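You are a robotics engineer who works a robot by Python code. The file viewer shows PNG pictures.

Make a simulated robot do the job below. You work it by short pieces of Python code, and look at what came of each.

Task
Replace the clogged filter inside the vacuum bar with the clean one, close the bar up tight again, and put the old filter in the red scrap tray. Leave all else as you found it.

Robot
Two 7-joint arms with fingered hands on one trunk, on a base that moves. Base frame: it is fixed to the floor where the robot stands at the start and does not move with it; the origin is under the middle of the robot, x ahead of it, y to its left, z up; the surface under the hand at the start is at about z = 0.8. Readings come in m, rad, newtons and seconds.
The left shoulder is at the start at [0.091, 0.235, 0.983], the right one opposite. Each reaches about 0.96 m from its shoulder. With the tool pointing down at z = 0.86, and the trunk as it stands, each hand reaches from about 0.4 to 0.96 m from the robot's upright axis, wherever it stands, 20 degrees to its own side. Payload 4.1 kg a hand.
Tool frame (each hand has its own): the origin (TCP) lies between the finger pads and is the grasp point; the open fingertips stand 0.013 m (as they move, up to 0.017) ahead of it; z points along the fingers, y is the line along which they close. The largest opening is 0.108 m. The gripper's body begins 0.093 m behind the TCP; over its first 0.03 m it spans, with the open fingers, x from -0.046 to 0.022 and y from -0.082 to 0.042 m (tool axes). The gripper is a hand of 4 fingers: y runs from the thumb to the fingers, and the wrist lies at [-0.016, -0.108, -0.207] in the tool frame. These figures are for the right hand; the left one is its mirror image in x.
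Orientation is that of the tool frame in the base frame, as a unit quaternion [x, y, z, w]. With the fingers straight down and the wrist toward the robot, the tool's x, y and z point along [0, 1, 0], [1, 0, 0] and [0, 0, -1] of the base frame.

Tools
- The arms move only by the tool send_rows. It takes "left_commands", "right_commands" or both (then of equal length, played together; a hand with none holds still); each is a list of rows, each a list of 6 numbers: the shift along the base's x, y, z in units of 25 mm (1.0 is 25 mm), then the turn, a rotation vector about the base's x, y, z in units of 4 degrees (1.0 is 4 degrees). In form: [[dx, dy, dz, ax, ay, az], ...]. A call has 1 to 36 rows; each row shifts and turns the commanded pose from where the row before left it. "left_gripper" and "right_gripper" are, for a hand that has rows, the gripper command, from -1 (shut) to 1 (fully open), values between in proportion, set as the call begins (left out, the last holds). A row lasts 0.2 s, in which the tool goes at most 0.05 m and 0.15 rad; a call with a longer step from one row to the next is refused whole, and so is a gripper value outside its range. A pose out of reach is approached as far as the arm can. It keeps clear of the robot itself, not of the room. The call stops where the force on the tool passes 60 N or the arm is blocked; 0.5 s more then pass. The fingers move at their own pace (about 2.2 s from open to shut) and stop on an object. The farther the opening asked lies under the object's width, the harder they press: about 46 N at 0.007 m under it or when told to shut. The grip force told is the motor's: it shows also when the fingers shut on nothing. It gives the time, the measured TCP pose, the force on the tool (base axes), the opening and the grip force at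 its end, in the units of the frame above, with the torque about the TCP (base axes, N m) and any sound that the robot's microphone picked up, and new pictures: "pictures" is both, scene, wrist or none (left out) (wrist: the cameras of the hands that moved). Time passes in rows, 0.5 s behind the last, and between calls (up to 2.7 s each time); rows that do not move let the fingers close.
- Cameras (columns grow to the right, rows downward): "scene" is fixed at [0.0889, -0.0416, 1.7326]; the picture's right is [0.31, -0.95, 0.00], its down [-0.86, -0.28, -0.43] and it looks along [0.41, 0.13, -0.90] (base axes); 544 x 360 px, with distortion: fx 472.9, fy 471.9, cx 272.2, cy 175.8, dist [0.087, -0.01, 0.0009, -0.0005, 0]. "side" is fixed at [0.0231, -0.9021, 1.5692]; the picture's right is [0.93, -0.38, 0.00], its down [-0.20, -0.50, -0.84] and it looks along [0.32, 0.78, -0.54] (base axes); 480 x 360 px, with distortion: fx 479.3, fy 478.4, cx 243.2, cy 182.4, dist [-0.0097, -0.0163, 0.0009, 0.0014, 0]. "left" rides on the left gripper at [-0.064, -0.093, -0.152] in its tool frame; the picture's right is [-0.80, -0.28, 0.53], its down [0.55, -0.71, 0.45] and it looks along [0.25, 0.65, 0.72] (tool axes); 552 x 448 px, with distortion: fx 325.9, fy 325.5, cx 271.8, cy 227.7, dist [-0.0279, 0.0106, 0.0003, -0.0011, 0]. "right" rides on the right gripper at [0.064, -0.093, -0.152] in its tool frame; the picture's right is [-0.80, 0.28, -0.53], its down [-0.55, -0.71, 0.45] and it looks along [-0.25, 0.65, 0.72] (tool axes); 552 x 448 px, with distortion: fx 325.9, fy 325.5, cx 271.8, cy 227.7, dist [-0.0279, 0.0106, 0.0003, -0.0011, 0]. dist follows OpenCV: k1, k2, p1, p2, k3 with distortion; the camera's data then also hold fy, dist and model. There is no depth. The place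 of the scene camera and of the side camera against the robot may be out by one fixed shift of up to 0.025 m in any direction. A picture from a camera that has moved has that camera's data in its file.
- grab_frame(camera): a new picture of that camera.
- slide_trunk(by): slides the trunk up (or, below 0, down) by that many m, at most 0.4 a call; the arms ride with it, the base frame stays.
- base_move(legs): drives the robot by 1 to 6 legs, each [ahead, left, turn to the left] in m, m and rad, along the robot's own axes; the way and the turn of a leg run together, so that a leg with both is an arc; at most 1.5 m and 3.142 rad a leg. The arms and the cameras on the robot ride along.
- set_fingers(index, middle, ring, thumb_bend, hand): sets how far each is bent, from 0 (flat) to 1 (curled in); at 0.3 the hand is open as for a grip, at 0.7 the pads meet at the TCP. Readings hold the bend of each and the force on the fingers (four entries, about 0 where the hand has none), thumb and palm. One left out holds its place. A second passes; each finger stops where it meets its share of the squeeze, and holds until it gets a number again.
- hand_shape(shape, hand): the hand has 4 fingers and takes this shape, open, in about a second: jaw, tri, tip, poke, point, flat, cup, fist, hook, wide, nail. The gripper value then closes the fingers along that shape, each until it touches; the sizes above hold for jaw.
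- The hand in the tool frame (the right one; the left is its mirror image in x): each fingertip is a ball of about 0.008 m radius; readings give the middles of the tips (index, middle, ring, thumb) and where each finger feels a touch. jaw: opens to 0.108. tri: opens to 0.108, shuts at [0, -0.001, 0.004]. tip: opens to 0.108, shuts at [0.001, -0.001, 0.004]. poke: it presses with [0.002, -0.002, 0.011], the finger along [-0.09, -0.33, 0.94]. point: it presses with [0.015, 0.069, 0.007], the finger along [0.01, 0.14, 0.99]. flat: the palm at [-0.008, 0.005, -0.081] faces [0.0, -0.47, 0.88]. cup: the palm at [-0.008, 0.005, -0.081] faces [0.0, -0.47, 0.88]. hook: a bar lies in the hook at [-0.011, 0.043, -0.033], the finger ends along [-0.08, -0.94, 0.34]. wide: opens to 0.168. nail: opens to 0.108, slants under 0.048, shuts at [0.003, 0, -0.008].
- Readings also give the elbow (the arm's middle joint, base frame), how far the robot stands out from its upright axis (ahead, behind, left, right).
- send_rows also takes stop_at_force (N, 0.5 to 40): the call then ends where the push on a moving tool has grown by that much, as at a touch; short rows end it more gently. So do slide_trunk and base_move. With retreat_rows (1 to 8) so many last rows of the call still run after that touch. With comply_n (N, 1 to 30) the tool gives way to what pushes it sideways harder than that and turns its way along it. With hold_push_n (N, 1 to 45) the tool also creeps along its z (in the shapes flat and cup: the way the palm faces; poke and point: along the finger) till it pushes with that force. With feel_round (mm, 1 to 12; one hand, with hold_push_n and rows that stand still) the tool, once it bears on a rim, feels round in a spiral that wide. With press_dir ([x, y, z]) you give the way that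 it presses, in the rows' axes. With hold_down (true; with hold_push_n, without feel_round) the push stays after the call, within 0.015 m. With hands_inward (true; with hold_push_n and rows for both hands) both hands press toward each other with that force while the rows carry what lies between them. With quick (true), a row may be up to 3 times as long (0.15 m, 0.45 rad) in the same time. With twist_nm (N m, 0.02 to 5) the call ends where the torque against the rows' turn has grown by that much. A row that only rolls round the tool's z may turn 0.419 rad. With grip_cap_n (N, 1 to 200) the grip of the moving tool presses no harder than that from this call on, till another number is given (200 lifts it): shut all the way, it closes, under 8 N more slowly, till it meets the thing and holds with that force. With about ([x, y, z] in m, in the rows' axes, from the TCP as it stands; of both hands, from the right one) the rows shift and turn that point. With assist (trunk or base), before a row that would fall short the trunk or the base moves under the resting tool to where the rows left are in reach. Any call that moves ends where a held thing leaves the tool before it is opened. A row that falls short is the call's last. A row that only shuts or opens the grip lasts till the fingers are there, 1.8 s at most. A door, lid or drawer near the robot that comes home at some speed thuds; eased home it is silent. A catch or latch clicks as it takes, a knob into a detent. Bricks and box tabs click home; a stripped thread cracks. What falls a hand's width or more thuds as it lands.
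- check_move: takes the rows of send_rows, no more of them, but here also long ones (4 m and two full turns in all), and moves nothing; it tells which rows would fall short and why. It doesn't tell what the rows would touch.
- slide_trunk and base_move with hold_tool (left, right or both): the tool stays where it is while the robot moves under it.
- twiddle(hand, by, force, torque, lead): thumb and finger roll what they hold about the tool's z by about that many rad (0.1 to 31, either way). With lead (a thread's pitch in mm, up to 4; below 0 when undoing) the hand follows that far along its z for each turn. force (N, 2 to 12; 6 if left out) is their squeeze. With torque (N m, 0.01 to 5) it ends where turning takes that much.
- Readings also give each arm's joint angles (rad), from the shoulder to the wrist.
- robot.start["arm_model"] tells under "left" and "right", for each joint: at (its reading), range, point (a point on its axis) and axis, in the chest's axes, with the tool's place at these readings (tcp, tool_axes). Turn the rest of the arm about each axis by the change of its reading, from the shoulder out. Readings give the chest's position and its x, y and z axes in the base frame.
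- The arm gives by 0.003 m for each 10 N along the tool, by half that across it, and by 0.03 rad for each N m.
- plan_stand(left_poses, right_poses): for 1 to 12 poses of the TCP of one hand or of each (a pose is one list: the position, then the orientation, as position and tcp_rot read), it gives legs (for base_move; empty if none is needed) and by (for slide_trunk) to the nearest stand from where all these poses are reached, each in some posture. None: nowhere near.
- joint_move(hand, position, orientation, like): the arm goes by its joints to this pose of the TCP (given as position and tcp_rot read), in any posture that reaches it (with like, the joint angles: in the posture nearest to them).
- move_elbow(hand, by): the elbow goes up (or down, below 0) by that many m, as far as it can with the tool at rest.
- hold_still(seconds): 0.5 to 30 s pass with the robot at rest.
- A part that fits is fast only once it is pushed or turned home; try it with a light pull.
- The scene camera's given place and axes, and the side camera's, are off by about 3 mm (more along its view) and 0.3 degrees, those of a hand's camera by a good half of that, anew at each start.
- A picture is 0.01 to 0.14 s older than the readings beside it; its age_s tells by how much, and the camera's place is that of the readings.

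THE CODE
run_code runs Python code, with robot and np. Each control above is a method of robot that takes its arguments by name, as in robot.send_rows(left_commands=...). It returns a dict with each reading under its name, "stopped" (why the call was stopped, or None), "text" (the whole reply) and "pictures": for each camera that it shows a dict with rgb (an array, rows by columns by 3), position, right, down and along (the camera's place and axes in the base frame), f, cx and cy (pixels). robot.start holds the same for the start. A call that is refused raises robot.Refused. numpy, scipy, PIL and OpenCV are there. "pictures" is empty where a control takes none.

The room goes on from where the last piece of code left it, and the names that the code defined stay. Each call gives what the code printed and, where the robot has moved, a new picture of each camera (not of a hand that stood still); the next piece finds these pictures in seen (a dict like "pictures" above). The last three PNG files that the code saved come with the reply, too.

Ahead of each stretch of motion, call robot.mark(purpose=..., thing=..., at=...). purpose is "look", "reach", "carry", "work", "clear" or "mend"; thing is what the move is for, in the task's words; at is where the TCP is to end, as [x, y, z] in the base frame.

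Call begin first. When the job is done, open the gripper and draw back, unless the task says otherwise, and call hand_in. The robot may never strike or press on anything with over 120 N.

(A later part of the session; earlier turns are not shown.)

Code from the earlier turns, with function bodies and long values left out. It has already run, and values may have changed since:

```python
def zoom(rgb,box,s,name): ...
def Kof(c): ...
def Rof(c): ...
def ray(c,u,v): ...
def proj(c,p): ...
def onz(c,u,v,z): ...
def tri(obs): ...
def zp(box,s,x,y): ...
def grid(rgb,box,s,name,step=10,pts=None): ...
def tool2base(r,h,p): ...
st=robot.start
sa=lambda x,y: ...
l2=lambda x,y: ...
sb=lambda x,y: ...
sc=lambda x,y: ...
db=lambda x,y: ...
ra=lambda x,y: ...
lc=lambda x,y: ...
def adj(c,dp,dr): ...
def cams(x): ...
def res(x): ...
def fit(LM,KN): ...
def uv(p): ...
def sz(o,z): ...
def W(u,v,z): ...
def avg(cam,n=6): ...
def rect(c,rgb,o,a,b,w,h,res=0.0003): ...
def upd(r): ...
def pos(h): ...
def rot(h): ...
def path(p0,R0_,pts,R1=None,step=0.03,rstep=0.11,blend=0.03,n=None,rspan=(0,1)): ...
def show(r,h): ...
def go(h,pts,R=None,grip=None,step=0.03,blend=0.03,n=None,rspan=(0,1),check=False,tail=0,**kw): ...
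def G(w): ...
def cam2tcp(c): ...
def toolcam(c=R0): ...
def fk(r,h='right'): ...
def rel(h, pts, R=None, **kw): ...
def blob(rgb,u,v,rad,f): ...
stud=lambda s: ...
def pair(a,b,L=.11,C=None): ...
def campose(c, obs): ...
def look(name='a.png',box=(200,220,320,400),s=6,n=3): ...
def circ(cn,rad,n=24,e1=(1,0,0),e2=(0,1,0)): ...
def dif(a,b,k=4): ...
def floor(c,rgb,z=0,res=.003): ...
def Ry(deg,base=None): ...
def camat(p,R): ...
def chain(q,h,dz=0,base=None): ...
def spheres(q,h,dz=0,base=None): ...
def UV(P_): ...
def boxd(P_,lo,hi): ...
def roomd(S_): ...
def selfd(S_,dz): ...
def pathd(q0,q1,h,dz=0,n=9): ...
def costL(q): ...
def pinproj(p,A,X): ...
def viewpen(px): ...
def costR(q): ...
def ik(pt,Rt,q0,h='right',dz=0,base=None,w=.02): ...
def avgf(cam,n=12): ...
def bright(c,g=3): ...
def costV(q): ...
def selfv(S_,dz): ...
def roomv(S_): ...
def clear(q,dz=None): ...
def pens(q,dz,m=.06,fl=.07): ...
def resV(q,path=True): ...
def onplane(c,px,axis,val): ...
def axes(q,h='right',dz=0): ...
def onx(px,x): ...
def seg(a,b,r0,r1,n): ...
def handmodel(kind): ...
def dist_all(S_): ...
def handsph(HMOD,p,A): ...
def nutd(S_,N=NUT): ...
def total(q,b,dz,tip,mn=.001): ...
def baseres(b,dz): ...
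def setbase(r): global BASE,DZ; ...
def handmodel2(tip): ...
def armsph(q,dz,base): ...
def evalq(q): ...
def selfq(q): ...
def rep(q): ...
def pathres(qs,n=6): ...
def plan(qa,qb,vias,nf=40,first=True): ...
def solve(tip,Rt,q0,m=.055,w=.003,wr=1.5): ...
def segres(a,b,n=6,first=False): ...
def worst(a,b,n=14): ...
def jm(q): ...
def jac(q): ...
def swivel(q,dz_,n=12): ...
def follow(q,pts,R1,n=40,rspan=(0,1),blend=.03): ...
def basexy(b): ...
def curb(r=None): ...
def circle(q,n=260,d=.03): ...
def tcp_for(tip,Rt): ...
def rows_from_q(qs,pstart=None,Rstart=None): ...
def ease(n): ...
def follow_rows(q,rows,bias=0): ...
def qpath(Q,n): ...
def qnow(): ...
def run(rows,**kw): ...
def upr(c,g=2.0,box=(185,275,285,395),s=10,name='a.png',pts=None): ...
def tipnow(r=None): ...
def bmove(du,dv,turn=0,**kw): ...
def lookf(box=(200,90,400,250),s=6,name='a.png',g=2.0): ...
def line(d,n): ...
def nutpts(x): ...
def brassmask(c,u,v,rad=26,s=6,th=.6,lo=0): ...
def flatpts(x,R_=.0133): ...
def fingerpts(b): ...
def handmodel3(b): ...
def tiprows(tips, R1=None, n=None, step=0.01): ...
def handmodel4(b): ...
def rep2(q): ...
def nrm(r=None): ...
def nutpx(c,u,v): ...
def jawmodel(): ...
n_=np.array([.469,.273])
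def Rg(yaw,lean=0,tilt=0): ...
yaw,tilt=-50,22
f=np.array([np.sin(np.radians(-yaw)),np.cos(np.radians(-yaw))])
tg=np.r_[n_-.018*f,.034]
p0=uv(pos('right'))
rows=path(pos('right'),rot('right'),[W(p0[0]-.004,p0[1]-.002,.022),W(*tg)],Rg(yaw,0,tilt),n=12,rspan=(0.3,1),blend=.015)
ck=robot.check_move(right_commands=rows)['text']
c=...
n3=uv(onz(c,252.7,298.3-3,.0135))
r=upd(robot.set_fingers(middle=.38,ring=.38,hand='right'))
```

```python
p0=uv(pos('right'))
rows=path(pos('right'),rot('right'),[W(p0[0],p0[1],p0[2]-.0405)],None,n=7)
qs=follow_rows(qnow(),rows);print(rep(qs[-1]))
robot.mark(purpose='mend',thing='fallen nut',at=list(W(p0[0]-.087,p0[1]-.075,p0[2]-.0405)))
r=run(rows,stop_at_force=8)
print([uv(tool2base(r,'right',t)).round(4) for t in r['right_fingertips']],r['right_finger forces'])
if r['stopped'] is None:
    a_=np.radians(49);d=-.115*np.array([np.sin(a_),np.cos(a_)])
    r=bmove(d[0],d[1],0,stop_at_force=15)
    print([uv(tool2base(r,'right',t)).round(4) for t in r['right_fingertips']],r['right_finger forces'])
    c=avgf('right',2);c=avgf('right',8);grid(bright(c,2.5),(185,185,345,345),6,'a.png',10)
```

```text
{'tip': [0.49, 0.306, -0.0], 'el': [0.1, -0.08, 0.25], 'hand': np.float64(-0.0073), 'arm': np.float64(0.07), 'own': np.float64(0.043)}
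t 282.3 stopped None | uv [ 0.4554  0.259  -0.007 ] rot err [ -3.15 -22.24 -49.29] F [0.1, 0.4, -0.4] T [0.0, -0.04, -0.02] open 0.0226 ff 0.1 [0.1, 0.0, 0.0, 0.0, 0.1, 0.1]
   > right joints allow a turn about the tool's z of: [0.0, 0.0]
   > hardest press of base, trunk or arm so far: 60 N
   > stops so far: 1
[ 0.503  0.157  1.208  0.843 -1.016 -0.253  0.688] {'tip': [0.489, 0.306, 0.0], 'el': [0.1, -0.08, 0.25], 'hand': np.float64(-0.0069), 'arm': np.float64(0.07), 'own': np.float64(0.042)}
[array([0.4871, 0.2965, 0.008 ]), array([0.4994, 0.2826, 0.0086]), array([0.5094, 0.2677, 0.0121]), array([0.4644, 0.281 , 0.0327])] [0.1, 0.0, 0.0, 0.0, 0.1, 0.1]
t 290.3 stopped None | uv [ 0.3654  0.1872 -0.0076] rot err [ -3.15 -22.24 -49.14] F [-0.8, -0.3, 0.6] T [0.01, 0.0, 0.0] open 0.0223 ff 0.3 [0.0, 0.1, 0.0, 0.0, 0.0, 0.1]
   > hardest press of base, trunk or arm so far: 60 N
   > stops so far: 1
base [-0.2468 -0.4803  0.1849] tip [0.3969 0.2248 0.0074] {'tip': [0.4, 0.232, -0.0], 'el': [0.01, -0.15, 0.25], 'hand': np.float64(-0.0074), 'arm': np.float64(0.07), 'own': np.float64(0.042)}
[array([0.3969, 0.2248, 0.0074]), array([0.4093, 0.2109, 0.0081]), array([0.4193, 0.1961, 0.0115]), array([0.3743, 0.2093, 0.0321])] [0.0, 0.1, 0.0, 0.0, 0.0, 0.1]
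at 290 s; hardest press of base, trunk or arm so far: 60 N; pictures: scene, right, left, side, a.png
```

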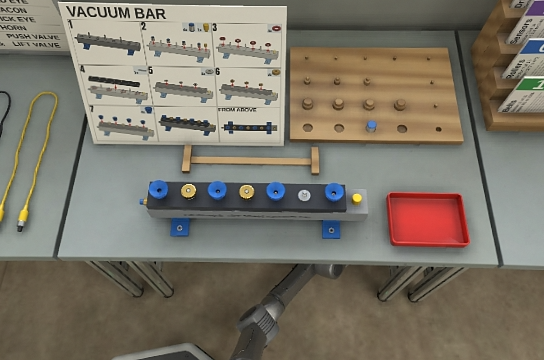

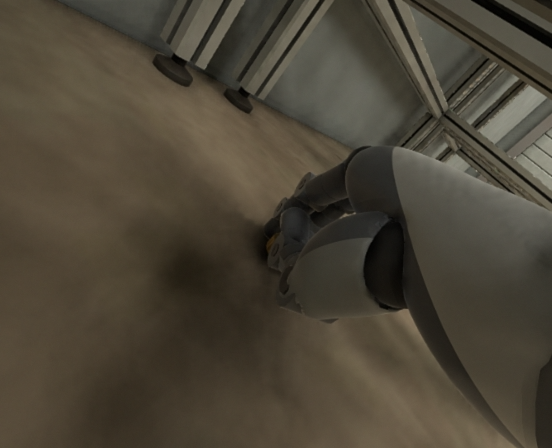

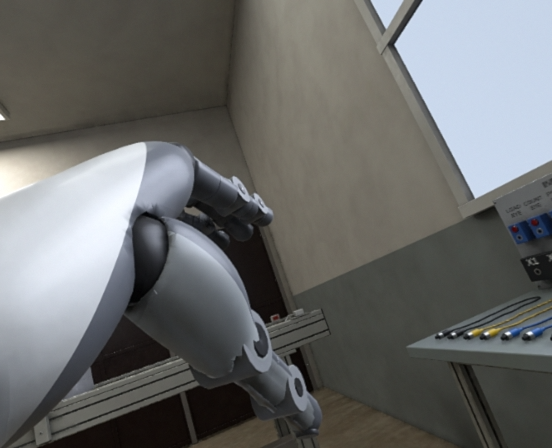

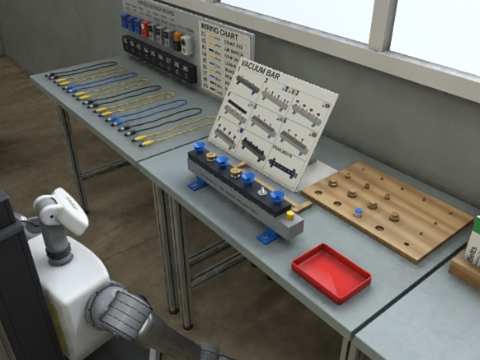

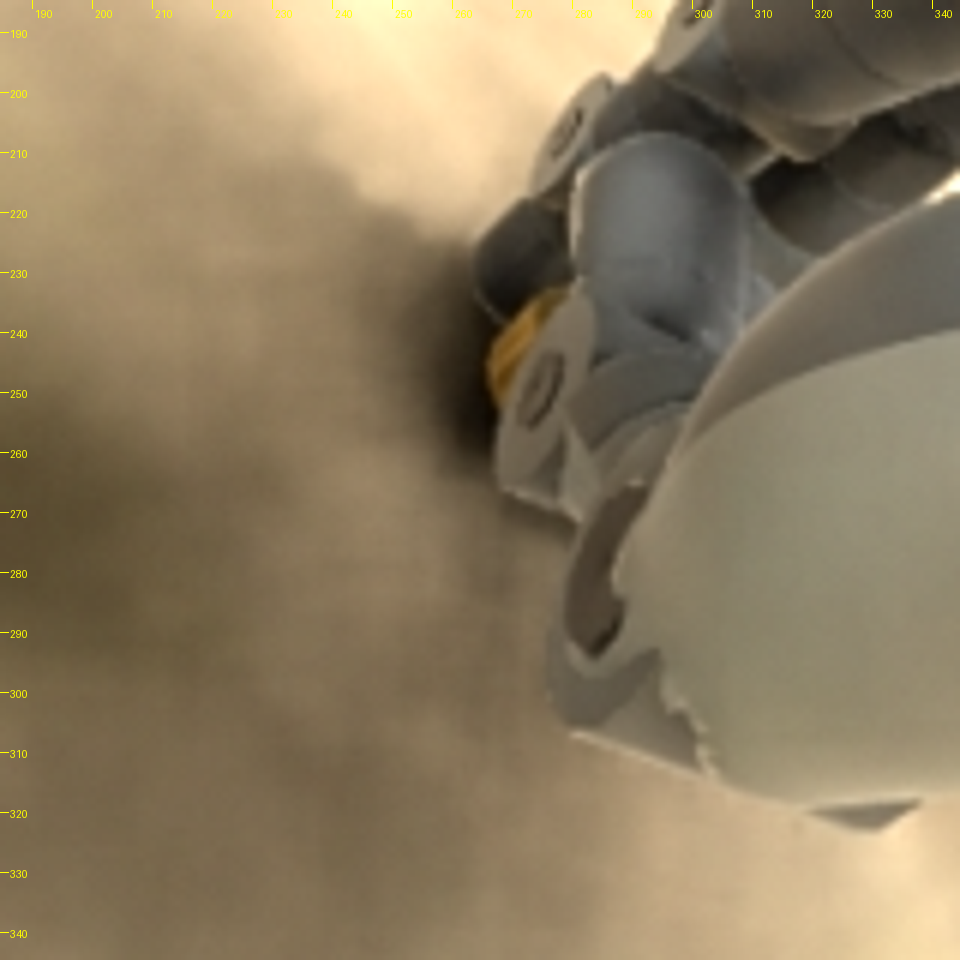

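```python
n_=np.array([.389,.206]);HMOD=jawmodel()
p0=uv(pos('right'))
for yaw in(-45,-50):
    pts=[W(p0[0]+.008,p0[1]+.007,.012),W(n_[0]-.006,n_[1]-.005,.04)]
    rows=path(pos('right'),rot('right'),pts,Rg(yaw),n=10,rspan=(0.2,1),blend=.015)
    qs=follow_rows(qnow(),rows)
    for q in qs[::2]: print('  ',q.round(2),rep(q),dist_all(evalq(q)[1])[-5:].round(3))
    qs=follow(qs[-1],[W(*n_,.013)],None,n=5);q=qs[-1];print('  ',q.round(2),rep(q),dist_all(evalq(q)[1])[-5:].round(3))
```

```text
[ 0.5   0.16  1.21  0.84 -1.02 -0.25  0.69] {'tip': [0.39, 0.22, 0.001], 'el': [0.01, -0.15, 0.25], 'hand': np.float64(-0.0347), 'arm': np.float64(0.07), 'own': np.float64(0.042)} [0.067 0.087 0.107 0.073 0.095]
   [ 0.5   0.16  1.19  0.86 -0.98 -0.27  0.66] {'tip': [0.392, 0.222, 0.006], 'el': [0.01, -0.15, 0.25], 'hand': np.float64(-0.0295), 'arm': np.float64(0.076), 'own': np.float64(0.043)} [0.072 0.092 0.112 0.078 0.1  ]
   [ 0.48  0.21  1.05  0.91 -0.68 -0.46  0.48] {'tip': [0.397, 0.227, 0.015], 'el': [0.03, -0.15, 0.25], 'hand': np.float64(-0.0144), 'arm': np.float64(0.111), 'own': np.float64(0.049)} [0.094 0.11  0.13  0.101 0.123]
   [ 0.5   0.27  0.99  0.93 -0.47 -0.65  0.32] {'tip': [0.401, 0.232, 0.023], 'el': [0.05, -0.14, 0.26], 'hand': np.float64(0.0026), 'arm': np.float64(0.147), 'own': np.float64(0.067)} [0.069 0.084 0.104 0.129 0.144]
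   [ 0.54  0.35  0.98  0.89 -0.37 -0.81  0.22] {'tip': [0.405, 0.235, 0.03], 'el': [0.07, -0.12, 0.28], 'hand': np.float64(0.02), 'arm': np.float64(0.123), 'own': np.float64(0.091)} [0.044 0.06  0.078 0.135 0.121]
   [ 0.56  0.38  0.98  0.86 -0.33 -0.87  0.19] {'tip': [0.406, 0.237, 0.033], 'el': [0.08, -0.11, 0.29], 'hand': np.float64(0.0265), 'arm': np.float64(0.112), 'own': np.float64(0.104)} [0.034 0.05  0.068 0.126 0.112]
   [ 0.57  0.43  0.96  0.71 -0.35 -0.76  0.24] {'tip': [0.411, 0.241, 0.009], 'el': [0.09, -0.11, 0.3], 'hand': np.float64(0.0019), 'arm': np.float64(0.108), 'own': np.float64(0.115)} [0.035 0.045 0.062 0.125 0.109]
   [ 0.5   0.16  1.21  0.84 -1.02 -0.25  0.69] {'tip': [0.39, 0.22, 0.001], 'el': [0.01, -0.15, 0.25], 'hand': np.float64(-0.0347), 'arm': np.float64(0.07), 'own': np.float64(0.042)} [0.067 0.087 0.107 0.073 0.095]
   [ 0.5   0.16  1.19  0.86 -0.98 -0.27  0.66] {'tip': [0.392, 0.222, 0.006], 'el': [0.01, -0.15, 0.25], 'hand': np.float64(-0.0295), 'arm': np.float64(0.076), 'own': np.float64(0.043)} [0.072 0.092 0.112 0.078 0.1  ]
   [ 0.49  0.2   1.07  0.9  -0.72 -0.45  0.5 ] {'tip': [0.398, 0.227, 0.015], 'el': [0.02, -0.15, 0.25], 'hand': np.float64(-0.0144), 'arm': np.float64(0.11), 'own': np.float64(0.051)} [0.094 0.112 0.132 0.101 0.124]
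   [ 0.52  0.26  1.04  0.91 -0.56 -0.64  0.38] {'tip': [0.403, 0.231, 0.023], 'el': [0.04, -0.13, 0.26], 'hand': np.float64(0.0026), 'arm': np.float64(0.149), 'own': np.float64(0.07)} [0.072 0.088 0.109 0.129 0.146]
   [ 0.57  0.33  1.04  0.87 -0.48 -0.79  0.31] {'tip': [0.407, 0.234, 0.03], 'el': [0.06, -0.11, 0.28], 'hand': np.float64(0.02), 'arm': np.float64(0.128), 'own': np.float64(0.096)} [0.048 0.066 0.086 0.136 0.124]
   [ 0.6   0.37  1.04  0.83 -0.46 -0.85  0.29] {'tip': [0.409, 0.235, 0.033], 'el': [0.07, -0.1, 0.29], 'hand': np.float64(0.0265), 'arm': np.float64(0.118), 'own': np.float64(0.108)} [0.039 0.057 0.076 0.127 0.115]
   [ 0.6   0.41  1.03  0.68 -0.49 -0.75  0.35] {'tip': [0.414, 0.239, 0.009], 'el': [0.08, -0.1, 0.3], 'hand': np.float64(0.0019), 'arm': np.float64(0.115), 'own': np.float64(0.118)} [0.04  0.052 0.07  0.126 0.112]
at 290 s; hardest press of base, trunk or arm so far: 60 N; pictures: none, as the robot has not moved
```

```python
RN=Rg(-45)
pts=[W(p0[0]+.008,p0[1]+.007,.012),W(n_[0]-.003,n_[1]-.003,.042)]
rows=path(pos('right'),rot('right'),pts,RN,n=10,rspan=(0.2,1),blend=.015)
ck=robot.check_move(right_commands=rows)['text'];print(ck[:100])
if ck.startswith('every row'):
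    robot.mark(purpose='mend',thing='fallen nut',at=list(W(*n_,.013)))
    r=run(rows,stop_at_force=12)
    if r['stopped'] is None:
        r=upd(robot.hand_shape(shape='tri',hand='right'));show(r,'right');print(r['right_bend'],r['right_fingertips'])
    c=avgf('right',2);c=avgf('right',8);grid(bright(c,2.5),(165,205,325,365),6,'a.png',10,nutpx(c,*n_)+[0,3])
```

```text
every row is in reach
right fingertips at the last pose, as now bent (base frame): [[0.763, -0.207, 
t 293.2 stopped None | uv [0.3879 0.2024 0.0425] rot err [  0.    0.  -45.2] F [-0.1, -0.7, -0.1] T [-0.02, -0.02, 0.05] open 0.0224 ff 0.0 [0.0, 0.0, 0.0, 0.1, 0.0, 0.1]
   > right joints allow a turn about the tool's z of: [0.873, -1.047]
   > hardest press of base, trunk or arm so far: 60 N
   > stops so far: 1
[ 0.574  0.389  0.997  0.848 -0.349 -0.862  0.183] {'tip': [0.41, 0.238, 0.036], 'el': [0.08, -0.11, 0.29], 'hand': np.float64(0.0289), 'arm': np.float64(0.108), 'own': np.float64(0.108)}
t 294.1 stopped None | uv [0.388  0.2023 0.0424] rot err [  0.19  -0.14 -45.2 ] F [0.0, 0.2, -0.6] T [0.03, 0.0, -0.01] open 0.1059 ff 0.1 [0.1, 0.0, 0.0, 0.0, 0.0, 0.0]
   > hardest press of base, trunk or arm so far: 60 N
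   > stops so far: 1
[0.31, 0.3, 0.93, 0.3] [[0.009, 0.0599, 0.0039], [-0.0102, 0.0616, 0.0045], [-0.0265, -0.0078, -0.0573], [-0.0074, -0.0586, 0.0032]]
at 294 s; hardest press of base, trunk or arm so far: 60 N; pictures: scene, right, side, a.png
```

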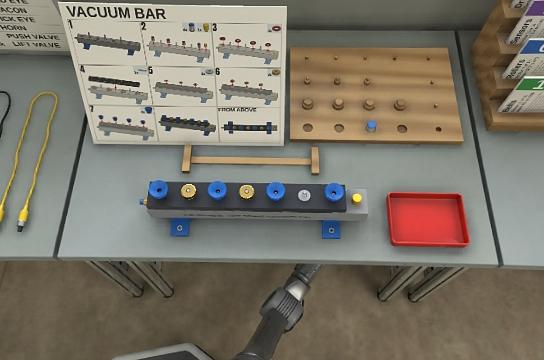

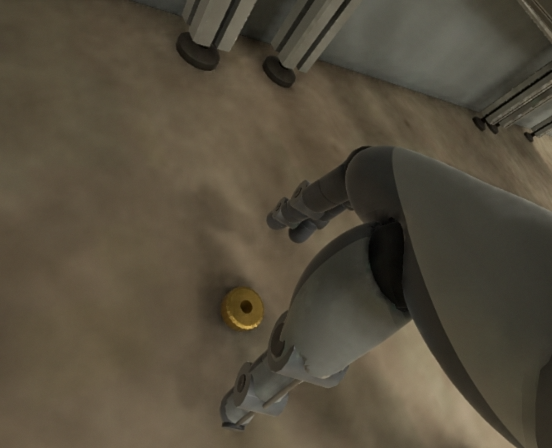

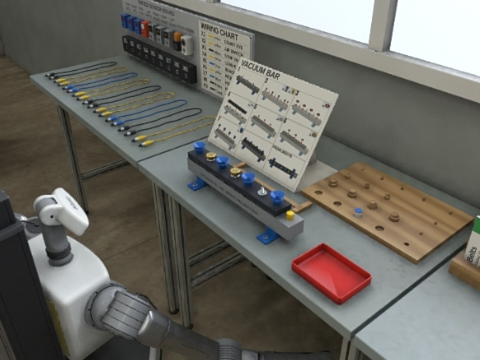

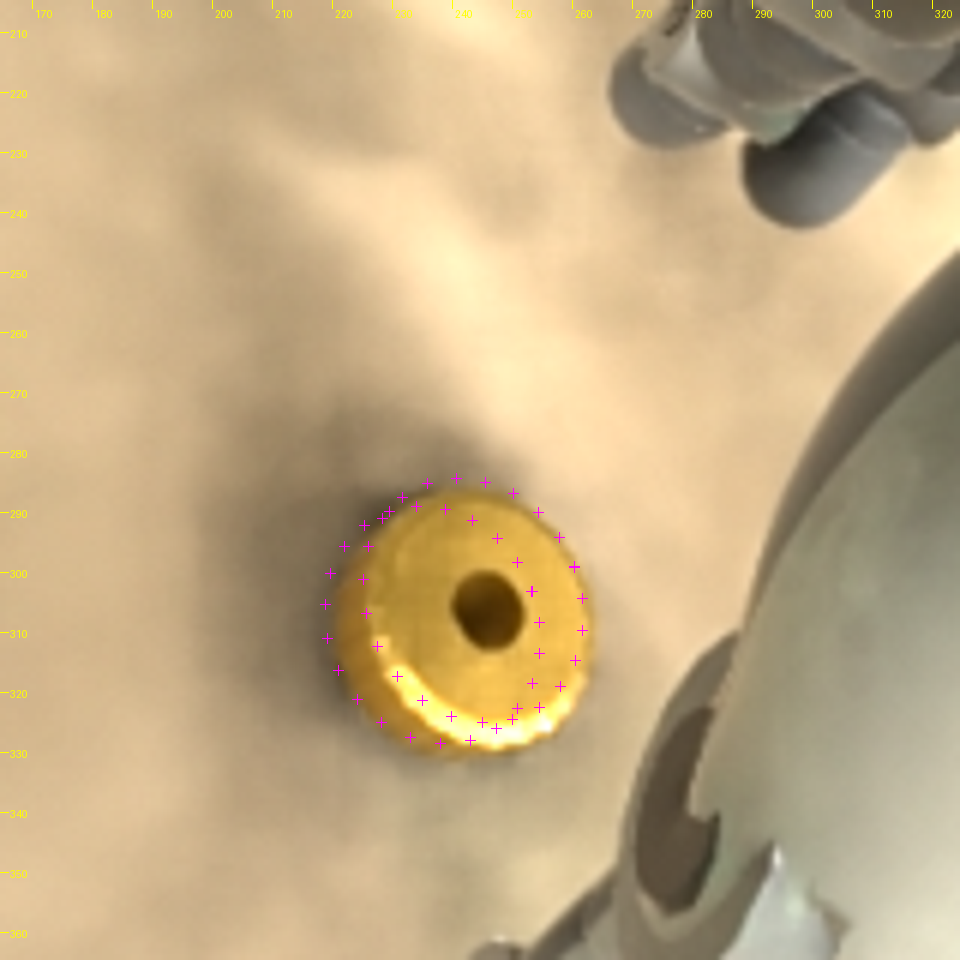

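```python
def intool(c,px,z,dy=3):
    P_=onz(c,px[0],px[1]-dy,z);cp,cR=cam2tcp(c);return cR.inv().apply(P_-cp),uv(P_),uv(cp)
print(intool(c,(246,306.3),.0135))
n3=intool(c,(246,306.3),.0135)[1]
cp,cR=cam2tcp(c)
d=W(n3[0],n3[1],.0165)-cp
rows=path(pos('right'),rot('right'),[pos('right')+d],None,n=6)+[[0]*6]*2
r=run(rows,right_gripper=G(.044),stop_at_force=6)
print([uv(tool2base(r,'right',t)).round(4) for t in r['right_fingertips']],r['right_fingertips'],r['right_bend'])
c=avgf('right',2);c=avgf('right',8);grid(bright(c,2.5),(195,205,355,365),6,'a.png',10,nutpx(c,*n3[:2])+[0,3])
```

```text
(array([-0.0009,  0.0031,  0.0278]), array([0.3899, 0.2043, 0.0135]), array([0.387 , 0.2029, 0.0413]))
t 296.0 stopped None | uv [0.3896 0.2047 0.0165] rot err [  0.19  -0.14 -45.2 ] F [0.7, 0.4, 0.0] T [-0.02, 0.02, 0.03] open 0.044 ff 0.0 [0.0, 0.1, 0.1, 0.1, 0.1, 0.1]
   > left_mean force: [0.26, 0.11, 0.65]
   > right_mean force: [-0.16, 0.11, 0.03]
   > right joints allow a turn about the tool's z of: [0.698, -0.873]
   > hardest press of base, trunk or arm so far: 60 N
   > stops so far: 1
[ 0.576  0.422  0.981  0.714 -0.358 -0.763  0.234] {'tip': [0.412, 0.241, 0.01], 'el': [0.09, -0.11, 0.3], 'hand': np.float64(0.0032), 'arm': np.float64(0.107), 'own': np.float64(0.115)}
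[array([0.4042, 0.232 , 0.0126]), array([0.4173, 0.219 , 0.0128]), array([0.4037, 0.18  , 0.0762]), array([0.3701, 0.1811, 0.0133])] [[0.0091, 0.0295, 0.004], [-0.0093, 0.0297, 0.0037], [-0.0273, -0.0073, -0.0598], [-0.003, -0.0305, 0.0031]] [0.53, 0.54, 0.95, 0.54]
at 296 s; hardest press of base, trunk or arm so far: 60 N; pictures: scene, right, side, a.png
```

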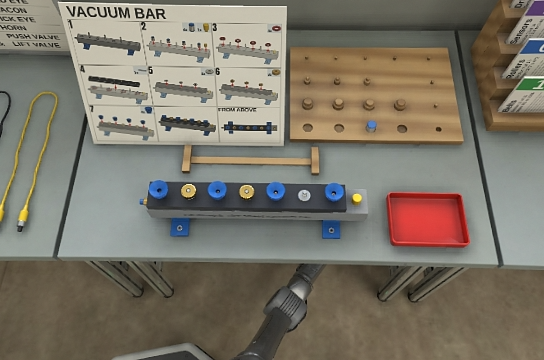

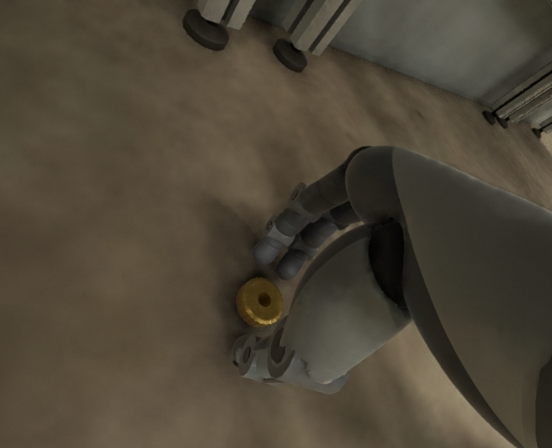

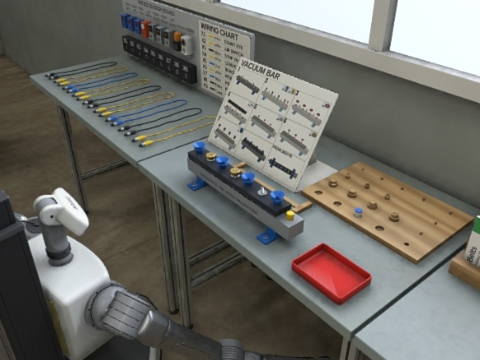

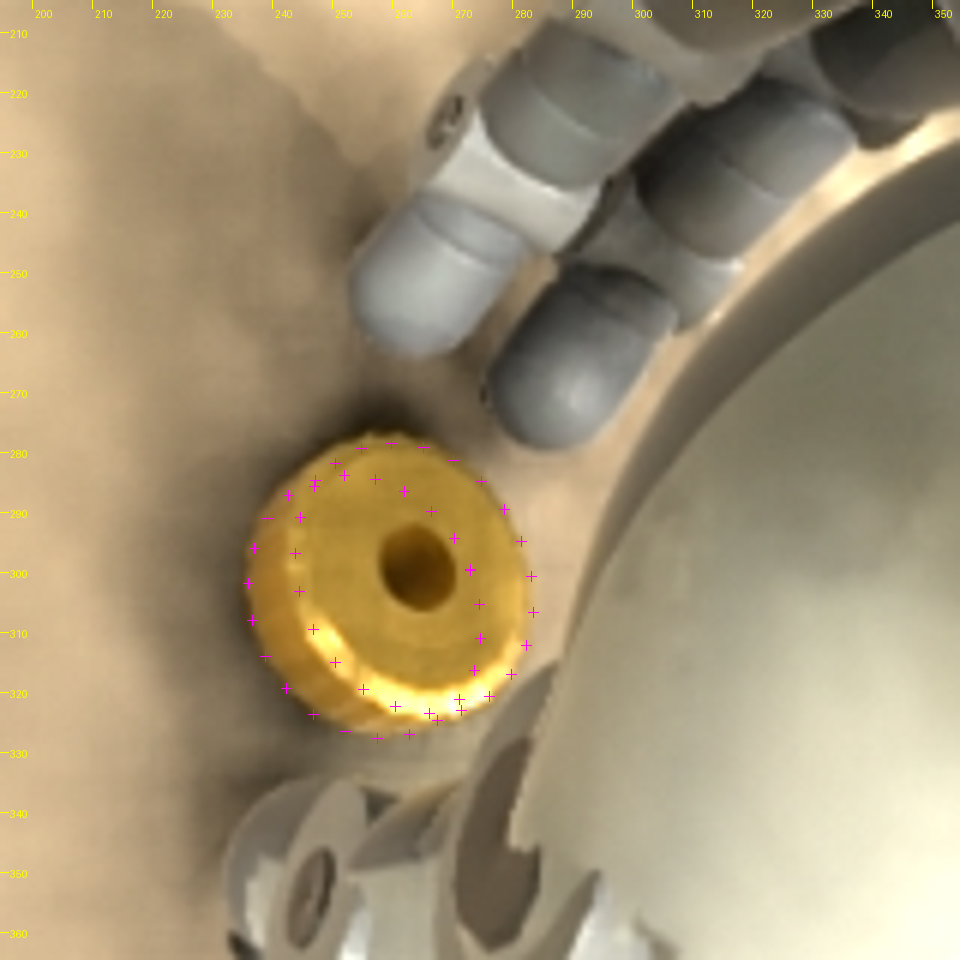

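```python
r=run(line((0.0003,0.0003,-.0045),2),stop_at_force=6)
r=run([[0]*6]*5,right_gripper=-1,grip_cap_n=7)
print([uv(tool2base(r,'right',t)).round(4) for t in r['right_fingertips']],r['right_fingertips'],r['right_bend'],r.get('right_touch'))
c=avgf('right',2);c=avgf('right',8);grid(bright(c,2.5),(195,205,355,365),6,'a.png',10)
```

```text
t 296.9 stopped None | uv [0.3916 0.2036 0.0125] rot err [  0.12  -0.23 -45.26] F [-0.5, 1.1, 2.7] T [0.04, -0.02, -0.02] open 0.0441 ff 0.1 [1.4, 0.3, 0.0, 0.0, 1.0, 0.1]
   > right_touch: [[0.0147, 0.0303, 0.0132], [-0.0138, 0.0268, 0.0126], -, [0.0011, -0.0343, 0.0128]]
   > right joints allow a turn about the tool's z of: [0.698, -0.698]
   > hardest press of base, trunk or arm so far: 60 N
   > stops so far: 1
[ 0.576  0.429  0.979  0.693 -0.358 -0.744  0.239] {'tip': [0.413, 0.241, 0.008], 'el': [0.09, -0.11, 0.3], 'hand': np.float64(0.0004), 'arm': np.float64(0.106), 'own': np.float64(0.117)}
t 298.4 stopped None | uv [0.3917 0.2032 0.0125] rot err [  0.16   0.02 -45.2 ] F [-1.3, -0.3, 2.9] T [0.03, 0.01, -0.01] open 0.0222 ff 7.1 [3.1, 2.1, 0.1, 0.1, 6.2, 0.1]
   > left_mean force: [0.11, -0.14, 0.0]
   > right_mean force: [0.07, -0.09, 2.58]
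   > right_touch: [[0.007, 0.013, 0.0073], [-0.0073, 0.0093, 0.0041], -, [-0.0009, -0.0192, 0.0064]]
   > right joints allow a turn about the tool's z of: [0.698, -0.698]
   > hardest press of base, trunk or arm so far: 60 N
   > stops so far: 1
[ 0.576  0.431  0.979  0.691 -0.358 -0.747  0.239] {'tip': [0.414, 0.24, 0.007], 'el': [0.09, -0.11, 0.3], 'hand': np.float64(0.0001), 'arm': np.float64(0.105), 'own': np.float64(0.117)}
[array([0.3967, 0.2213, 0.0089]), array([0.4093, 0.2078, 0.0081]), array([0.4053, 0.1786, 0.0737]), array([0.3772, 0.1872, 0.0091])] [[0.0093, 0.0163, 0.0036], [-0.0092, 0.0157, 0.0044], [-0.0269, -0.0077, -0.0613], [-0.0012, -0.0216, 0.0034]] [0.64, 0.65, 0.96, 0.59] [[0.007, 0.013, 0.0073], [-0.0073, 0.0093, 0.0041], None, [-0.0009, -0.0192, 0.0064]]
at 298 s; hardest press of base, trunk or arm so far: 60 N; pictures: scene, right, side, a.png
```

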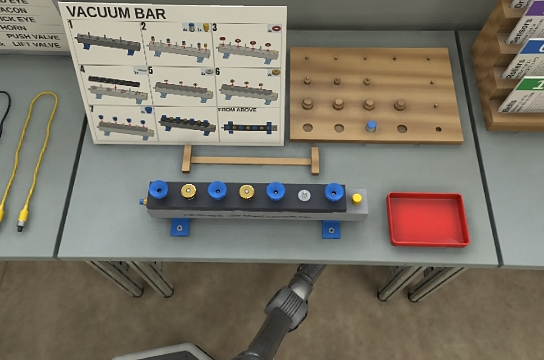

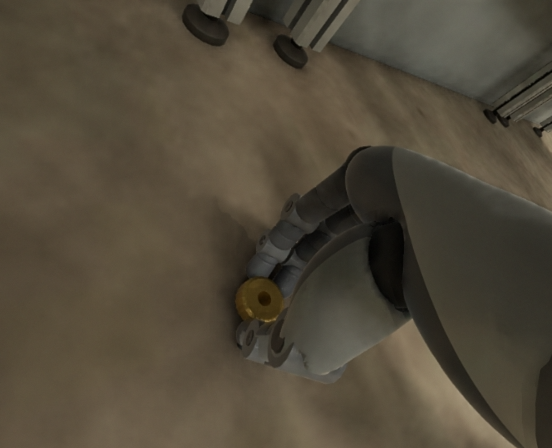

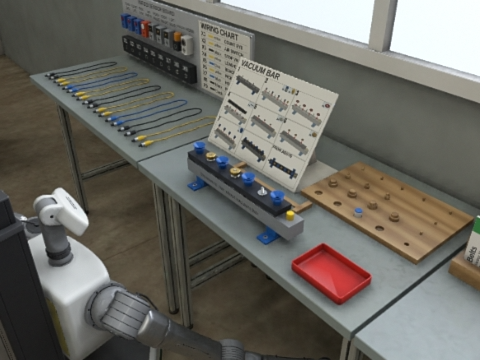

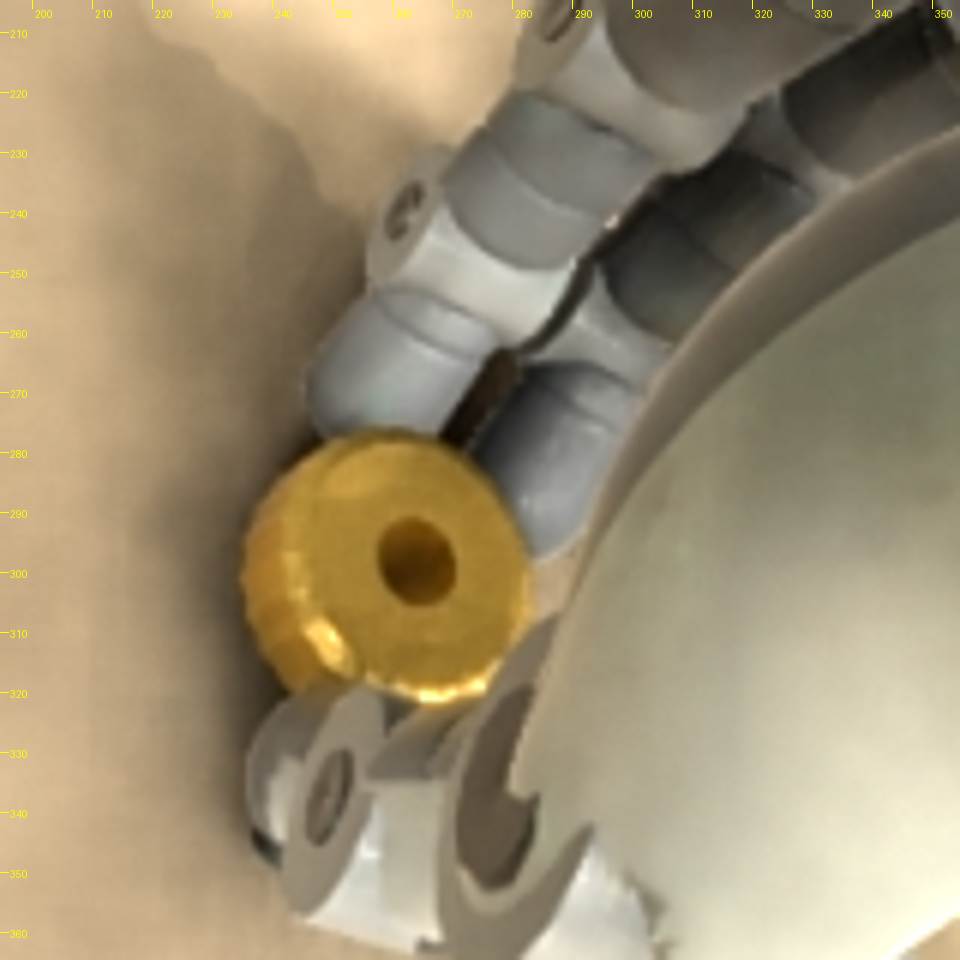

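```python
robot.mark(purpose='mend',thing='fallen nut',at=list(pos('right')+[0,0,.03]))
r=run(line((0,0,.008),2)+line((-.003,-.003,.024),3))
print(r['right_fingertips'],r['right_bend'],r.get('right_touch'))
c=avgf('right',2);c=avgf('right',8);grid(bright(c,2.5),(195,205,355,365),6,'a.png',10)
print(st['right_joint angles'],st['right_position'],st['right_elbow'],st['left_joint angles'])
```

```text
t 299.9 stopped None | uv [0.3877 0.2028 0.0449] rot err [  0.26  -0.05 -45.2 ] F [-0.4, -0.2, -0.4] T [0.04, 0.03, 0.01] open 0.0193 ff 7.4 [2.8, 3.5, 0.1, 0.1, 6.4, 0.0]
   > right_touch: [[0.0064, 0.0111, 0.0039], [-0.0061, 0.0097, 0.0043], -, [-0.0014, -0.015, 0.0034]]
   > right joints allow a turn about the tool's z of: [0.873, -1.047]
   > hardest press of base, trunk or arm so far: 60 N
   > stops so far: 1
[ 0.572  0.389  0.99   0.859 -0.344 -0.871  0.187] {'tip': [0.41, 0.239, 0.039], 'el': [0.08, -0.11, 0.29], 'hand': np.float64(0.0267), 'arm': np.float64(0.108), 'own': np.float64(0.107)}
[[0.0099, 0.0159, 0.0052], [-0.0087, 0.0147, 0.0039], [-0.0273, -0.0057, -0.0712], [-0.0004, -0.0214, 0.0029]] [0.63, 0.65, 1.0, 0.6] [[0.0064, 0.0111, 0.0039], [-0.0061, 0.0097, 0.0043], None, [-0.0014, -0.015, 0.0034]]
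[1.775, 1.04, -0.815, 1.724, -1.7, 1.852, -2.112] [0.5476, -0.1291, 1.0842] [0.3792, -0.4369, 1.1456] [1.278, 1.312, -0.318, 2.004, 1.478, -1.922, 0.883]
at 300 s; hardest press of base, trunk or arm so far: 60 N; pictures: scene, right, side, a.png
```

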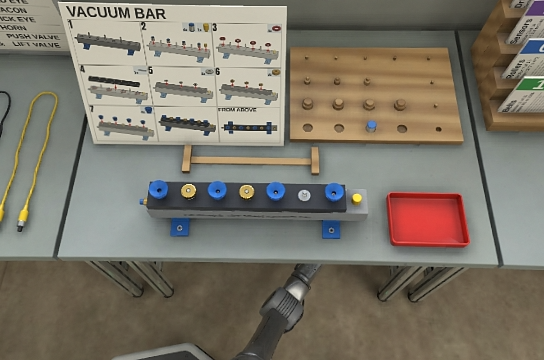

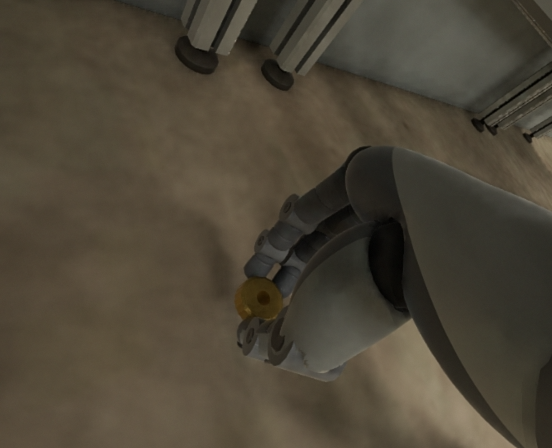

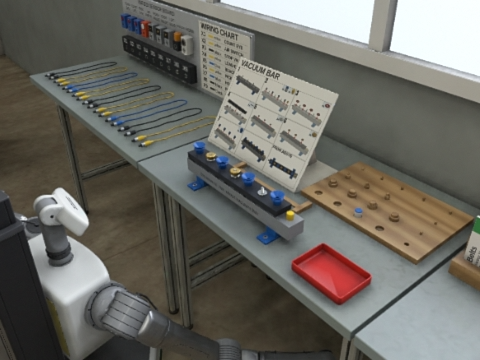

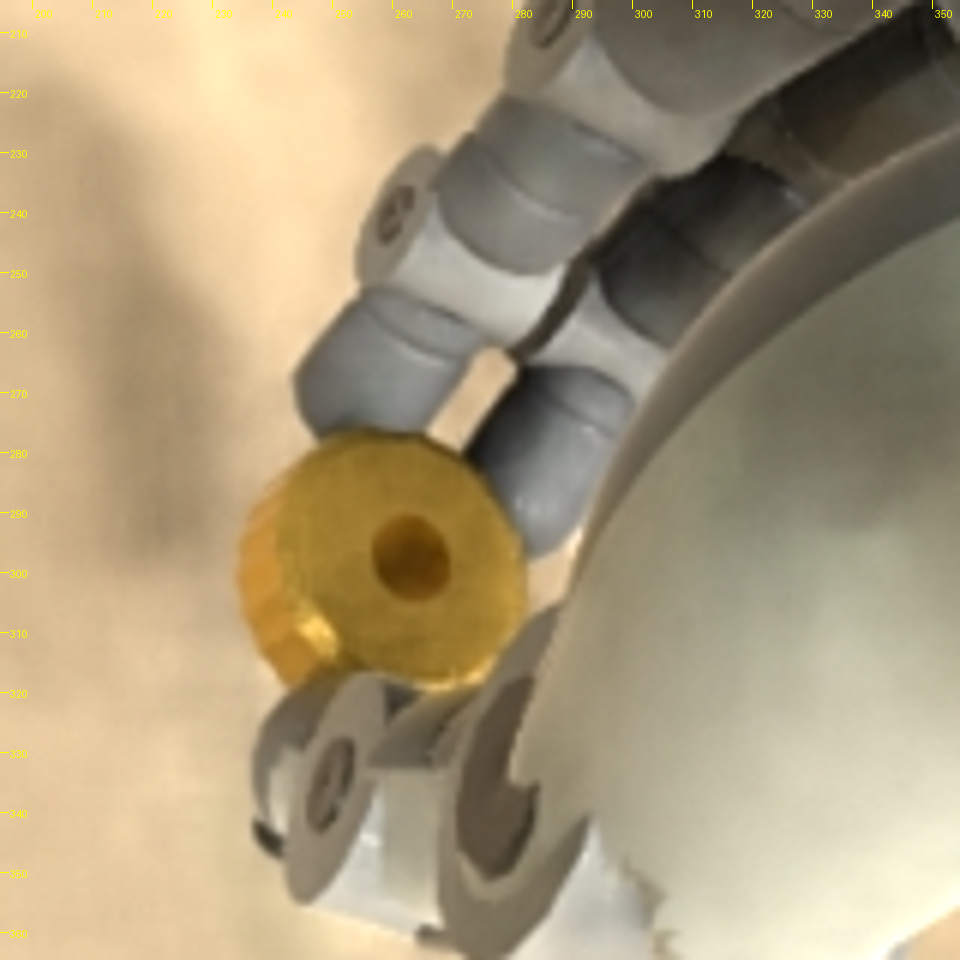

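```python
HMOD=jawmodel()
def simrows(rows,q=None,every=3):
    qs=follow_rows(qnow() if q is None else q,rows)
    for q in qs[::every]+[qs[-1]]:
        S=evalq(q);vmax=max((UV(S[0])[:,1]+S[0][:,3]).max(),(UV(S[1])[:,1]+S[1][:,3]).max());vmin=(UV(S[0])[:,1]-S[0][:,3]).min()
        print('  ',q.round(2),rep(q),'v',round(vmin,2),round(vmax,2))
    return qs
for pts,yaw in [([(.27,.03,.2),(.24,-.24,.33),(.26,-.27,.55)],-70),([(.24,.03,.25),(.2,-.24,.36),(.22,-.27,.55)],-55),([(.29,.03,.25),(.32,-.24,.36),(.34,-.27,.55)],-70)]:
    rows=path(pos('right'),rot('right'),[W(*p) for p in pts],Rg(yaw),n=30,blend=.12)
    print(pts,yaw);qs=simrows(rows)
    print(robot.check_move(right_commands=rows)['text'][:400].split('\n')[0:3])
```

```text
: [0.06, -0.12, 0.28], 'hand': np.float64(0.0266), 'arm': np.float64(0.118), 'own': np.float64(0.09)} v -0.42 0.24
   [ 0.51  0.19  1.03  1.36 -0.37 -1.15  0.11] {'tip': [0.373, 0.181, 0.091], 'el': [0.02, -0.14, 0.25], 'hand': np.float64(0.0285), 'arm': np.float64(0.155), 'own': np.float64(0.053)} v -0.43 0.2
   [ 0.48  0.05  1.03  1.75 -0.42 -1.38  0.05] {'tip': [0.332, 0.114, 0.148], 'el': [-0.03, -0.17, 0.24], 'hand': np.float64(0.0521), 'arm': np.float64(0.156), 'own': np.float64(0.018)} v -0.43 0.13
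   [ 0.46 -0.04  1.04  2.08 -0.47 -1.6  -0.02] {'tip': [0.302, 0.036, 0.202], 'el': [-0.06, -0.18, 0.23], 'hand': np.float64(0.0801), 'arm': np.float64(0.149), 'own': np.float64(-0.005)} v -0.43 0.05
   [ 0.43 -0.05  1.06  2.37 -0.48 -1.82 -0.12] {'tip': [0.287, -0.051, 0.248], 'el': [-0.06, -0.19, 0.22], 'hand': np.float64(0.1059), 'arm': np.float64(0.143), 'own': np.float64(-0.013)} v -0.43 -0.04
   [ 0.42  0.05  1.16  2.51 -0.48 -2.01 -0.27] {'tip': [0.3, -0.123, 0.283], 'el': [-0.02, -0.19, 0.22], 'hand': np.float64(0.1326), 'arm': np.float64(0.144), 'own': np.float64(0.006)} v -0.43 -0.09
   [ 0.78  0.45  1.41  2.51 -0.83 -2.01 -0.95] {'tip': [0.356, -0.209, 0.389], 'el': [0.08, -0.06, 0.35], 'hand': np.float64(0.1685), 'arm': np.float64(0.14), 'own': np.float64(0.143)} v -0.42 0.02
   [ 1.3   0.8   1.36  2.51 -1.33 -2.01 -1.51] {'tip': [0.293, -0.235, 0.462], 'el': [0.13, 0.0, 0.57], 'hand': np.float64(0.1641), 'arm': np.float64(0.042), 'own': np.float64(0.202)} v -0.42 0.08
   [ 1.44  0.88  1.17  2.43 -1.48 -2.01 -1.48] {'tip': [0.293, -0.244, 0.523], 'el': [0.14, -0.01, 0.63], 'hand': np.float64(0.1279), 'arm': np.float64(-0.019), 'own': np.float64(0.203)} v -0.42 0.07
   [ 1.48  0.9   1.11  2.39 -1.52 -2.01 -1.46] {'tip': [0.295, -0.246, 0.544], 'el': [0.14, -0.01, 0.64], 'hand': np.float64(0.1189), 'arm': np.float64(-0.036), 'own': np.float64(0.202)} v -0.42 0.07
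   [ 1.48  0.9   1.11  2.39 -1.52 -2.01 -1.46] {'tip': [0.295, -0.246, 0.544], 'el': [0.14, -0.01, 0.64], 'hand': np.float64(0.1189), 'arm': np.float64(-0.036), 'own': np.float64(0.202)} v -0.42 0.07
['right hand would fall short: row 18, 19, 20, 21, 22 (row 18: joint 4 at its end (1 is at the shoulder); short by 0.009 m and 0.0 rad; another posture of the arm reaches the last pose; with assist the robot looks for a place from which the rows are in reach)', 'right fingertips at the last pose, as now bent (base frame): [[0.241, -0.214, 0.545], [0.226, -0.224, 0.546], [0.199, -0.219, 0.621], [0.21, -']
[(0.24, 0.03, 0.25), (0.2, -0.24, 0.36), (0.22, -0.27, 0.55)] -55
   [ 0.57  0.39  0.99  0.86 -0.34 -0.87  0.19] {'tip': [0.41, 0.239, 0.039], 'el': [0.08, -0.11, 0.29], 'hand': np.float64(0.0267), 'arm': np.float64(0.108), 'own': np.float64(0.107)} v -0.42 0.25
   [ 0.55  0.33  1.    1.01 -0.34 -0.96  0.15] {'tip': [0.4, 0.227, 0.054], 'el': [0.06, -0.12, 0.28], 'hand': np.float64(0.0257), 'arm': np.float64(0.118), 'own': np.float64(0.091)} v -0.42 0.24
   [ 0.52  0.2   1.02  1.35 -0.36 -1.16  0.09] {'tip': [0.369, 0.19, 0.097], 'el': [0.02, -0.14, 0.26], 'hand': np.float64(0.0295), 'arm': np.float64(0.158), 'own': np.float64(0.057)} v -0.43 0.21
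   [ 0.51  0.07  1.01  1.74 -0.4  -1.42  0.01] {'tip': [0.323, 0.134, 0.163], 'el': [-0.03, -0.15, 0.24], 'hand': np.float64(0.0588), 'arm': np.float64(0.163), 'own': np.float64(0.028)} v -0.43 0.15
   [ 0.5  -0.02  0.98  2.08 -0.47 -1.66 -0.07] {'tip': [0.282, 0.068, 0.225], 'el': [-0.06, -0.16, 0.24], 'hand': np.float64(0.1021), 'arm': np.float64(0.159), 'own': np.float64(0.012)} v -0.43 0.08
   [ 0.49 -0.03  0.98  2.37 -0.5  -1.9  -0.19] {'tip': [0.255, -0.014, 0.275], 'el': [-0.06, -0.17, 0.24], 'hand': np.float64(0.1256), 'arm': np.float64(0.156), 'own': np.float64(0.006)} v -0.43 0.0
   [ 0.54  0.05  1.09  2.51 -0.54 -2.01 -0.43] {'tip': [0.276, -0.078, 0.31], 'el': [-0.04, -0.15, 0.25], 'hand': np.float64(0.1263), 'arm': np.float64(0.167), 'own': np.float64(0.03)} v -0.42 -0.06
   [ 0.99  0.44  1.45  2.51 -0.96 -2.01 -1.33] {'tip': [0.313, -0.182, 0.382], 'el': [0.05, -0.01, 0.41], 'hand': np.float64(0.1628), 'arm': np.float64(0.127), 'own': np.float64(0.155)} v -0.42 0.07
   [ 1.49  0.85  1.35  2.51 -1.45 -2.01 -1.91] {'tip': [0.258, -0.224, 0.468], 'el': [0.13, -0.0, 0.64], 'hand': np.float64(0.1759), 'arm': np.float64(-0.015), 'own': np.float64(0.199)} v -0.42 0.08
   [ 1.63  0.9   1.13  2.5  -1.61 -2.01 -1.86] {'tip': [0.246, -0.236, 0.523], 'el': [0.13, -0.01, 0.69], 'hand': np.float64(0.1523), 'arm': np.float64(-0.061), 'own': np.float64(0.178)} v -0.42 0.07
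   [ 1.68  0.91  1.06  2.45 -1.65 -2.01 -1.83] {'tip': [0.248, -0.238, 0.544], 'el': [0.12, -0.02, 0.71], 'hand': np.float64(0.146), 'arm': np.float64(-0.078), 'own': np.float64(0.181)} v -0.42 0.06
   [ 1.68  0.91  1.06  2.45 -1.65 -2.01 -1.83] {'tip': [0.248, -0.238, 0.544], 'el': [0.12, -0.02, 0.71], 'hand': np.float64(0.146), 'arm': np.float64(-0.078), 'own': np.float64(0.181)} v -0.42 0.06
['right hand would fall short: row 18, 19, 20, 21, 22, 23 (row 18: joint 4 at its end (1 is at the shoulder); short by 0.029 m and 0.0 rad; another posture of the arm reaches the last pose; with assist the robot looks for a place from which the rows are in reach)', 'right fingertips at the last pose, as now bent (base frame): [[0.231, -0.17, 0.544], [0.218, -0.184, 0.546], [0.192, -0.186, 0.621], [0.19']
[(0.29, 0.03, 0.25), (0.32, -0.24, 0.36), (0.34, -0.27, 0.55)] -70
   [ 0.57  0.39  0.99  0.86 -0.34 -0.87  0.19] {'tip': [0.41, 0.239, 0.039], 'el': [0.08, -0.11, 0.29], 'hand': np.float64(0.0267), 'arm': np.float64(0.108), 'own': np.float64(0.107)} v -0.42 0.25
   [ 0.55  0.34  1.    1.   -0.35 -0.95  0.16] {'tip': [0.404, 0.226, 0.055], 'el': [0.06, -0.12, 0.28], 'hand': np.float64(0.0232), 'arm': np.float64(0.116), 'own': np.float64(0.093)} v -0.42 0.24
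   [ 0.52  0.22  1.03  1.33 -0.36 -1.16  0.11] {'tip': [0.383, 0.187, 0.1], 'el': [0.03, -0.14, 0.26], 'hand': np.float64(0.0168), 'arm': np.float64(0.148), 'own': np.float64(0.063)} v -0.43 0.2
   [ 0.51  0.12  1.04  1.7  -0.42 -1.41  0.05] {'tip': [0.353, 0.128, 0.168], 'el': [-0.01, -0.15, 0.25], 'hand': np.float64(0.0303), 'arm': np.float64(0.167), 'own': np.float64(0.039)} v -0.43 0.14
   [ 0.51  0.08  1.04  2.01 -0.46 -1.65 -0.03] {'tip': [0.332, 0.057, 0.231], 'el': [-0.02, -0.15, 0.24], 'hand': np.float64(0.0531), 'arm': np.float64(0.164), 'own': np.float64(0.03)} v -0.43 0.07
   [ 0.49  0.12  1.09  2.26 -0.47 -1.88 -0.14] {'tip': [0.33, -0.028, 0.28], 'el': [-0.01, -0.16, 0.24], 'hand': np.float64(0.0576), 'arm': np.float64(0.162), 'own': np.float64(0.034)} v -0.43 -0.01
   [ 0.47  0.25  1.22  2.43 -0.44 -2.01 -0.3 ] {'tip': [0.362, -0.115, 0.334], 'el': [0.05, -0.15, 0.25], 'hand': np.float64(0.0865), 'arm': np.float64(0.17), 'own': np.float64(0.055)} v -0.43 -0.07
   [ 0.69  0.56  1.44  2.48 -0.68 -2.01 -0.8 ] {'tip': [0.406, -0.226, 0.423], 'el': [0.13, -0.08, 0.35], 'hand': np.float64(0.1787), 'arm': np.float64(0.145), 'own': np.float64(0.16)} v -0.42 -0.0
   [ 1.16  0.85  1.45  2.33 -1.13 -2.01 -1.29] {'tip': [0.372, -0.24, 0.463], 'el': [0.16, -0.02, 0.53], 'hand': np.float64(0.1658), 'arm': np.float64(0.078), 'own': np.float64(0.21)} v -0.42 0.06
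   [ 1.32  0.95  1.3   2.23 -1.28 -2.01 -1.29] {'tip': [0.374, -0.244, 0.524], 'el': [0.18, -0.02, 0.6], 'hand': np.float64(0.1275), 'arm': np.float64(0.011), 'own': np.float64(0.215)} v -0.42 0.06
   [ 1.36  0.98  1.24  2.19 -1.32 -2.01 -1.28] {'tip': [0.375, -0.247, 0.544], 'el': [0.18, -0.03, 0.62], 'hand': np.float64(0.1189), 'arm': np.float64(-0.007), 'own': np.float64(0.215)} v -0.42 0.05
   [ 1.36  0.98  1.24  2.19 -1.32 -2.01 -1.28] {'tip': [0.375, -0.247, 0.544], 'el': [0.18, -0.03, 0.62], 'hand': np.float64(0.1189), 'arm': np.float64(-0.007), 'own': np.float64(0.215)} v -0.42 0.05
['every row is in reach', 'right fingertips at the last pose, as now bent (base frame): [[0.265, -0.29, 0.545], [0.249, -0.3, 0.546], [0.223, -0.295, 0.621], [0.233, -0.267, 0.547]]']
at 300 s; hardest press of base, trunk or arm so far: 60 N; pictures: scene, side
```

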